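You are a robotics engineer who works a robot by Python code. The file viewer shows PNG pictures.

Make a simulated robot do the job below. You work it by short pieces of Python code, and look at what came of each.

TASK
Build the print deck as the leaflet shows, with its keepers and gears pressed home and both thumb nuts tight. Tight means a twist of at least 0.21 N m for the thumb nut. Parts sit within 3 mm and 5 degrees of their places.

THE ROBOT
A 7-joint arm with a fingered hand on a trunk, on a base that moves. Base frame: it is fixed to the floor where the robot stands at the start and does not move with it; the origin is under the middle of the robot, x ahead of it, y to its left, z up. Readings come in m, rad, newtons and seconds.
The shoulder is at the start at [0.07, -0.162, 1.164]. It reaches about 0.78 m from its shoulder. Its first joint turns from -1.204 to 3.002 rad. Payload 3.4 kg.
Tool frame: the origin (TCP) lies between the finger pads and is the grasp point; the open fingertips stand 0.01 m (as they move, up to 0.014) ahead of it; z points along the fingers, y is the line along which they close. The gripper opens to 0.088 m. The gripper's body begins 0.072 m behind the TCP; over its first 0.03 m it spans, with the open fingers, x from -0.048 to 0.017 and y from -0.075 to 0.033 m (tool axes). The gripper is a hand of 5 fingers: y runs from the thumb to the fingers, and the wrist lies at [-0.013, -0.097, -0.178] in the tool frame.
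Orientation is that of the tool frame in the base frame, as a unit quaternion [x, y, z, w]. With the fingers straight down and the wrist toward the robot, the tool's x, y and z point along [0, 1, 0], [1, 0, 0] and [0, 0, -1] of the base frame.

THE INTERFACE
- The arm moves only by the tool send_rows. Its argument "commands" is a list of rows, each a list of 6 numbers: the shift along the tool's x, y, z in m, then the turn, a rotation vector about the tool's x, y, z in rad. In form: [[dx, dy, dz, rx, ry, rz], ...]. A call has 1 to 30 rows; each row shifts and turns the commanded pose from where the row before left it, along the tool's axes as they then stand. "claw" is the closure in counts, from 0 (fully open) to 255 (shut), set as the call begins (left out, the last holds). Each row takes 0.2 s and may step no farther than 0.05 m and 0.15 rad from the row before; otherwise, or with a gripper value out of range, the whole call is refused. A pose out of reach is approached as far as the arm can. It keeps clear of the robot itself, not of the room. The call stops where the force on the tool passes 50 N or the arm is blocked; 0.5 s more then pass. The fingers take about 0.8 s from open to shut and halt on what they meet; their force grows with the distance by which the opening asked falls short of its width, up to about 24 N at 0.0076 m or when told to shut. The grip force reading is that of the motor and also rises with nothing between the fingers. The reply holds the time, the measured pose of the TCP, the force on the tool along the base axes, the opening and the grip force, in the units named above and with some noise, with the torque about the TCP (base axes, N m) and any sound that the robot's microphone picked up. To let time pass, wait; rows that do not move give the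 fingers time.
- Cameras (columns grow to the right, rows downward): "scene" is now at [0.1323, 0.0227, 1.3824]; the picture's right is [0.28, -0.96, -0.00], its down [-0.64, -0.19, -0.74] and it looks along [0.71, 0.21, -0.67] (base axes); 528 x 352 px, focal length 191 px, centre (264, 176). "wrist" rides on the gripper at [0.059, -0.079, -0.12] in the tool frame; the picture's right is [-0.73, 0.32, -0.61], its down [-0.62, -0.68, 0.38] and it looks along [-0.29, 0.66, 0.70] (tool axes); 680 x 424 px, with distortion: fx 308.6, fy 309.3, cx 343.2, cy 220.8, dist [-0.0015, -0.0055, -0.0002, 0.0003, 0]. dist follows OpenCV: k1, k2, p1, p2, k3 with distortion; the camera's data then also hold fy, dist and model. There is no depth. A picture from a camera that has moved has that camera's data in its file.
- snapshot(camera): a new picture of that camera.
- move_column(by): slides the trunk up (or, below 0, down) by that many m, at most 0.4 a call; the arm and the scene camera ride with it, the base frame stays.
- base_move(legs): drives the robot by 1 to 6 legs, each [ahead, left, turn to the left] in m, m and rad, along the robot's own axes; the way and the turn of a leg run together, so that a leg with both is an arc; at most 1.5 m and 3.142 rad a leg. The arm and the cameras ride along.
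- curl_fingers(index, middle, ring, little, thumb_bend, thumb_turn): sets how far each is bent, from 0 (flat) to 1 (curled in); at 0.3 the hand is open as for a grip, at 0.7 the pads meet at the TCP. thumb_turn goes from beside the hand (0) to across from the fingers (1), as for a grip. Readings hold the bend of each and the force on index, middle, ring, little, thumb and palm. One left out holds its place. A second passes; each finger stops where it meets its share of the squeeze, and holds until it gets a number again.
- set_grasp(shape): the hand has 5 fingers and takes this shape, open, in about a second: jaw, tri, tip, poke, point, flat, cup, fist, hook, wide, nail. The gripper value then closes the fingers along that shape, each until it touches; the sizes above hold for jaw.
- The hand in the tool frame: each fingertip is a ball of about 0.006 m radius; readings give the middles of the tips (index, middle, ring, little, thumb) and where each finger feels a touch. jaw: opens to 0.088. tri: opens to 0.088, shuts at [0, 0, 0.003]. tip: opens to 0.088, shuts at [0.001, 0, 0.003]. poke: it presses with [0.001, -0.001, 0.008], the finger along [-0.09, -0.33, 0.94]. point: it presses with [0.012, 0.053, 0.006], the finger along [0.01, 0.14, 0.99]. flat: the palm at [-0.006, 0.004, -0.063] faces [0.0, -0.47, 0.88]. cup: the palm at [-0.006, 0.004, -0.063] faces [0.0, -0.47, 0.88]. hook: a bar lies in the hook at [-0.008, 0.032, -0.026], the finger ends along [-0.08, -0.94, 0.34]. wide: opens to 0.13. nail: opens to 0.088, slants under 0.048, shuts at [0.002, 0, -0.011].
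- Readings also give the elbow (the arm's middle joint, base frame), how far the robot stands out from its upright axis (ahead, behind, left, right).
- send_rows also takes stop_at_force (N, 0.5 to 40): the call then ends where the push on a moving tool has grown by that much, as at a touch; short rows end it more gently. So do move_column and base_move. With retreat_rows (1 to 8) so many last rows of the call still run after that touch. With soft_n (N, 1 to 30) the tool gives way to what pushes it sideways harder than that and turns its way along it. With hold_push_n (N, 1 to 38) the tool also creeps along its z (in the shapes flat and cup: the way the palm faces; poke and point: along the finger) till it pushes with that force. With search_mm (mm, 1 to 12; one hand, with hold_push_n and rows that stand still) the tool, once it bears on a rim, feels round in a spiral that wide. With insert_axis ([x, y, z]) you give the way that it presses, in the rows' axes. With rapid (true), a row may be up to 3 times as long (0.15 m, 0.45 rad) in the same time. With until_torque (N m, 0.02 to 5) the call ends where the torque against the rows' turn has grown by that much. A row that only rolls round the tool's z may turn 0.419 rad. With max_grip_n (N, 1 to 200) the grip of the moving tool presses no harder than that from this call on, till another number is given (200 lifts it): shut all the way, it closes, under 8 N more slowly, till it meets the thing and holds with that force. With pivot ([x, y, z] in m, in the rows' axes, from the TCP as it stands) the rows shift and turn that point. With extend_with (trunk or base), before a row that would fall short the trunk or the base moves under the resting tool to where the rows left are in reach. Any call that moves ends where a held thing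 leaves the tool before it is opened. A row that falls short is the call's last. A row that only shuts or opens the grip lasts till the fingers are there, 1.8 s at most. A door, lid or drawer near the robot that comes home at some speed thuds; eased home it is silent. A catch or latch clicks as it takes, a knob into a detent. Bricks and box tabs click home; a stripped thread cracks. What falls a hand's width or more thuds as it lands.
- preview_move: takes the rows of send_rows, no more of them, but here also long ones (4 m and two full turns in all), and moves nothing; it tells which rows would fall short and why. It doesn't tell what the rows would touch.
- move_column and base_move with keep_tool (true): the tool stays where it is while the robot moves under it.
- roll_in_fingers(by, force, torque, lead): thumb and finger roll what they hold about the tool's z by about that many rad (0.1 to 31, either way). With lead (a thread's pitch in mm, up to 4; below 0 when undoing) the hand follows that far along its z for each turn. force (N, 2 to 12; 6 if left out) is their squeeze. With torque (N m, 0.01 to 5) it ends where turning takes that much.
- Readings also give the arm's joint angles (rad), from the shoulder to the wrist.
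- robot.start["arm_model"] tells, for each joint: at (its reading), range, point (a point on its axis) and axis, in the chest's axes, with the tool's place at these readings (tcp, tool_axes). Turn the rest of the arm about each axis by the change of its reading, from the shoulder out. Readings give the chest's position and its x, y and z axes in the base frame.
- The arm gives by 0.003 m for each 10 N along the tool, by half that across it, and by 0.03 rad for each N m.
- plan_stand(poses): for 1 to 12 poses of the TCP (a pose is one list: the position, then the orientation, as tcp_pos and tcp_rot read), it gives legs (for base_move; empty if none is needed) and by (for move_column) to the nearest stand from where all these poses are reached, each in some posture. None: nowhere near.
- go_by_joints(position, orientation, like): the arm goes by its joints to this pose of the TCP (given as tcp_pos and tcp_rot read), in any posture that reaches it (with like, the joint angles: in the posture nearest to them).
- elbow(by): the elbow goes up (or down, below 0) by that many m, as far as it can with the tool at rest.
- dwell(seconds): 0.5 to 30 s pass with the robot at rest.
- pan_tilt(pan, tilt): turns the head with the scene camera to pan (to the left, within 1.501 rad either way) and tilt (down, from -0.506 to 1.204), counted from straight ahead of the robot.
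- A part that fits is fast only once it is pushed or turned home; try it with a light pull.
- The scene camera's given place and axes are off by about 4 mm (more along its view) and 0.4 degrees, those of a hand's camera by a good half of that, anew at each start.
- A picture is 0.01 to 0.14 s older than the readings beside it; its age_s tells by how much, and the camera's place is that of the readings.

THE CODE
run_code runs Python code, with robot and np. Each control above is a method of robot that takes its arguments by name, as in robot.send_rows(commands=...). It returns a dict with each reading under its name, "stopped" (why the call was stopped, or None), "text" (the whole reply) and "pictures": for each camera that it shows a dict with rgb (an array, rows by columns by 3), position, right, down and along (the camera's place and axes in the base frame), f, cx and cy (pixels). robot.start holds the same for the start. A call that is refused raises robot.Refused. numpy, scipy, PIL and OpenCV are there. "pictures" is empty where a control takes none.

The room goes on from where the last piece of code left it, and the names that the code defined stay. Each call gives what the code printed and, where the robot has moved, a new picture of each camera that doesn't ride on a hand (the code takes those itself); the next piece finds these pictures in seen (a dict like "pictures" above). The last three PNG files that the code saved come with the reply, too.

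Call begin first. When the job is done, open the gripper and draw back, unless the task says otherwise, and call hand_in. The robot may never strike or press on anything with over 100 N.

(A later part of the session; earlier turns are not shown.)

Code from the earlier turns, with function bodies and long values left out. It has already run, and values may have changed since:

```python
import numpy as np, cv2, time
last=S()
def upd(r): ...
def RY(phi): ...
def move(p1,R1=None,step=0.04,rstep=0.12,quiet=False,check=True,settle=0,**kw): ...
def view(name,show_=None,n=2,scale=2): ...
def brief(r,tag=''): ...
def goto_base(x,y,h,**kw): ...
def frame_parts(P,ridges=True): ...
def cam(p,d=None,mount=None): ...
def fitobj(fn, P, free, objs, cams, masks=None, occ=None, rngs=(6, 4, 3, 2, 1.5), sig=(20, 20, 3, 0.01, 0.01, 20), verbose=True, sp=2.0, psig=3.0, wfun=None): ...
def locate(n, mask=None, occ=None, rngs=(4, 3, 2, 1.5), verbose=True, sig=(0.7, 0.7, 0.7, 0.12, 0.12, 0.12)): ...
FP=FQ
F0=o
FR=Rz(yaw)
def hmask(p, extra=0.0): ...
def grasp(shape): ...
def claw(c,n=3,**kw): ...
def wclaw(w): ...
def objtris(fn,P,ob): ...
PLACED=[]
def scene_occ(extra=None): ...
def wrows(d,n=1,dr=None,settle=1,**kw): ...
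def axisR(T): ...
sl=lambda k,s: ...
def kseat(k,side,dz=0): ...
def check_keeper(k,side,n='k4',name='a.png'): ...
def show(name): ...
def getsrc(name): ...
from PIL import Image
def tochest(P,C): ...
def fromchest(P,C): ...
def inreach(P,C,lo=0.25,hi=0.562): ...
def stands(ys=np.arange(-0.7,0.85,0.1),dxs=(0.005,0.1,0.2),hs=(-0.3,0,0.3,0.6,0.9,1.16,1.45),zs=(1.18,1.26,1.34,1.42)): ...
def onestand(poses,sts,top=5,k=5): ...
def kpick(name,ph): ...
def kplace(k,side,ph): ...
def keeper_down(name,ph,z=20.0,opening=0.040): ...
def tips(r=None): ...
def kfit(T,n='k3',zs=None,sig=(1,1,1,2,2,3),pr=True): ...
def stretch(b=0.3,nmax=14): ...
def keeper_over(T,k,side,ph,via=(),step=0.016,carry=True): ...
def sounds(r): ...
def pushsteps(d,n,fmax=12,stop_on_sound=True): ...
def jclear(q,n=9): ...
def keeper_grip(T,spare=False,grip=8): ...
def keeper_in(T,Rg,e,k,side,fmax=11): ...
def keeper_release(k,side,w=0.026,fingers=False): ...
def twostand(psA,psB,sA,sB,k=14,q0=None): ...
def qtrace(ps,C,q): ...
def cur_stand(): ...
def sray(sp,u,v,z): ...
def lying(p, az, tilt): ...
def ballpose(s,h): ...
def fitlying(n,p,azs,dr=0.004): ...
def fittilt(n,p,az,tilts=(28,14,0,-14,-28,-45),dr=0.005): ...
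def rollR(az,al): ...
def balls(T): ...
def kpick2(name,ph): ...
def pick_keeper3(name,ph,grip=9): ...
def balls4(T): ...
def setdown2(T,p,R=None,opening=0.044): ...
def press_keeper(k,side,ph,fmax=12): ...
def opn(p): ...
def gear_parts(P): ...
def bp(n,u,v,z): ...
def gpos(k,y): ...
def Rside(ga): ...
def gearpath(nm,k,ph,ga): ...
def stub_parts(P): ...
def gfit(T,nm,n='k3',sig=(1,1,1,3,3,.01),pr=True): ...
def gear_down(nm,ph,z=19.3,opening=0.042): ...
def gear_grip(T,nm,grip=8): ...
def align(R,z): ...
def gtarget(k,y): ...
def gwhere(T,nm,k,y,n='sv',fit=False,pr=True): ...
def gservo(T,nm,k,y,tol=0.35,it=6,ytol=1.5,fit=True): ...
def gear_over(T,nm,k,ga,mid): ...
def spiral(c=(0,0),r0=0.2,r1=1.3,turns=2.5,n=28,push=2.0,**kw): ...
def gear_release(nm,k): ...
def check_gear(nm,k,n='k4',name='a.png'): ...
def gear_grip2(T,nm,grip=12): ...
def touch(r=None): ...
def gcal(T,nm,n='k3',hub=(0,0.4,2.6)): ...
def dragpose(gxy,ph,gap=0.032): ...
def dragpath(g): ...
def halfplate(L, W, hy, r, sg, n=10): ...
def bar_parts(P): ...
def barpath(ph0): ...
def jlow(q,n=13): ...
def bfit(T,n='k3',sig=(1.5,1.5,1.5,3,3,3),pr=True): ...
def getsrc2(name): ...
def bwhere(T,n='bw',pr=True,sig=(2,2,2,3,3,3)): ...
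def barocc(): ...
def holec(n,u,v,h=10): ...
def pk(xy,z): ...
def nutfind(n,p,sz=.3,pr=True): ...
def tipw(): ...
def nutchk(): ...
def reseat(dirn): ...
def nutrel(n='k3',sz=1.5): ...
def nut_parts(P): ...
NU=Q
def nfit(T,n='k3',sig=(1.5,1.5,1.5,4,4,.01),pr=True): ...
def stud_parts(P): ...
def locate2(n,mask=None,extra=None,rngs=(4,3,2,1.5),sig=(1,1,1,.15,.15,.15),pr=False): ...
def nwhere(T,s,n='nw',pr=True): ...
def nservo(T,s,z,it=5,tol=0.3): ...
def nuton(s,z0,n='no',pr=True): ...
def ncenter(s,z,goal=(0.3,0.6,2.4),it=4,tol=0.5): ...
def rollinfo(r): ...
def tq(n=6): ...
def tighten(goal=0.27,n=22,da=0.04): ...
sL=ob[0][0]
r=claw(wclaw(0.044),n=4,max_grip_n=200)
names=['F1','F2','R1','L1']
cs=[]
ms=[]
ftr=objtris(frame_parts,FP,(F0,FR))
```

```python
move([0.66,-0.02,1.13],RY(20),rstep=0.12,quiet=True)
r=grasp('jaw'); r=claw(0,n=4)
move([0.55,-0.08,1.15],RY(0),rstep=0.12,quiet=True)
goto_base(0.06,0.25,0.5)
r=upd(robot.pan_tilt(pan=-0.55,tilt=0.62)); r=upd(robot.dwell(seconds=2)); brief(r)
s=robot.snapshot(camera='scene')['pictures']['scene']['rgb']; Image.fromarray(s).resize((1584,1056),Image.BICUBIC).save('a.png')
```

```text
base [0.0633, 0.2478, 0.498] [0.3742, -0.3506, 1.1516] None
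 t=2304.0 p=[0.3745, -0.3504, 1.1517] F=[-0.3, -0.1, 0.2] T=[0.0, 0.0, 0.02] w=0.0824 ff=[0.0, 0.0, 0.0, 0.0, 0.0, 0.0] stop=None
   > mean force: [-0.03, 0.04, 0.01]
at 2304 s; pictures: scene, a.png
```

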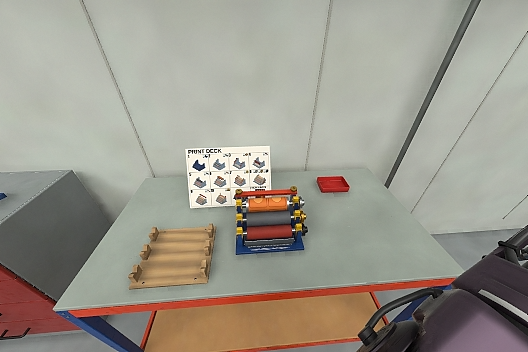

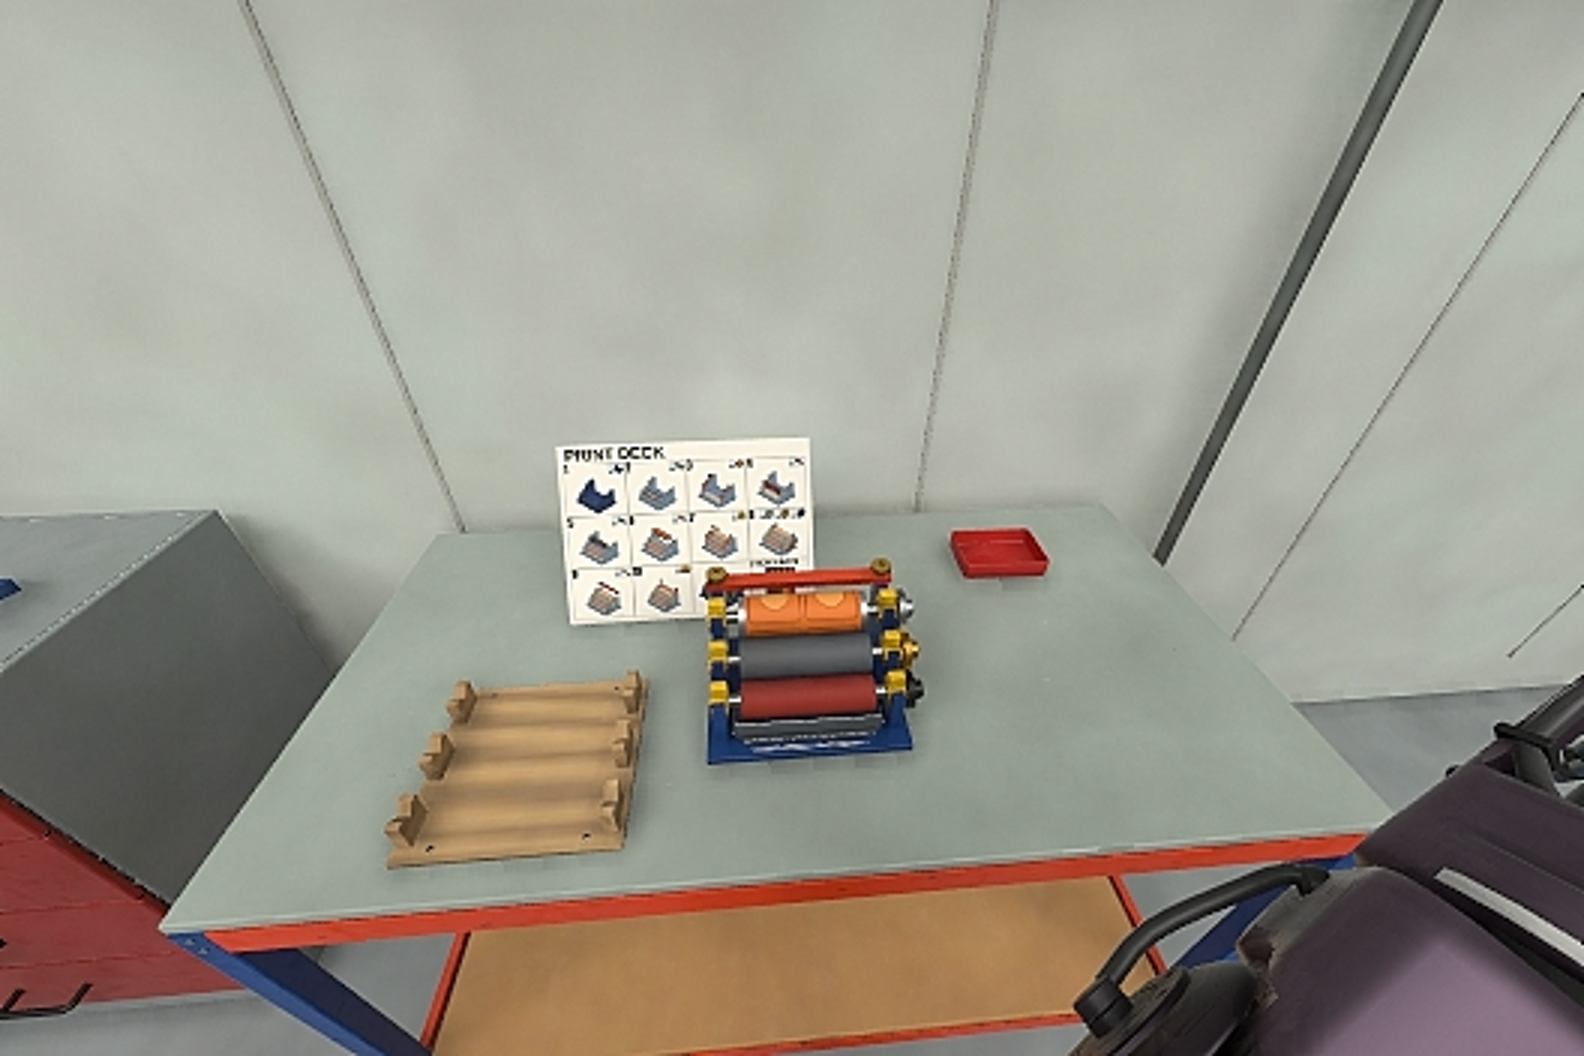

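Request:
hand_in()

```text
Handed in.
```

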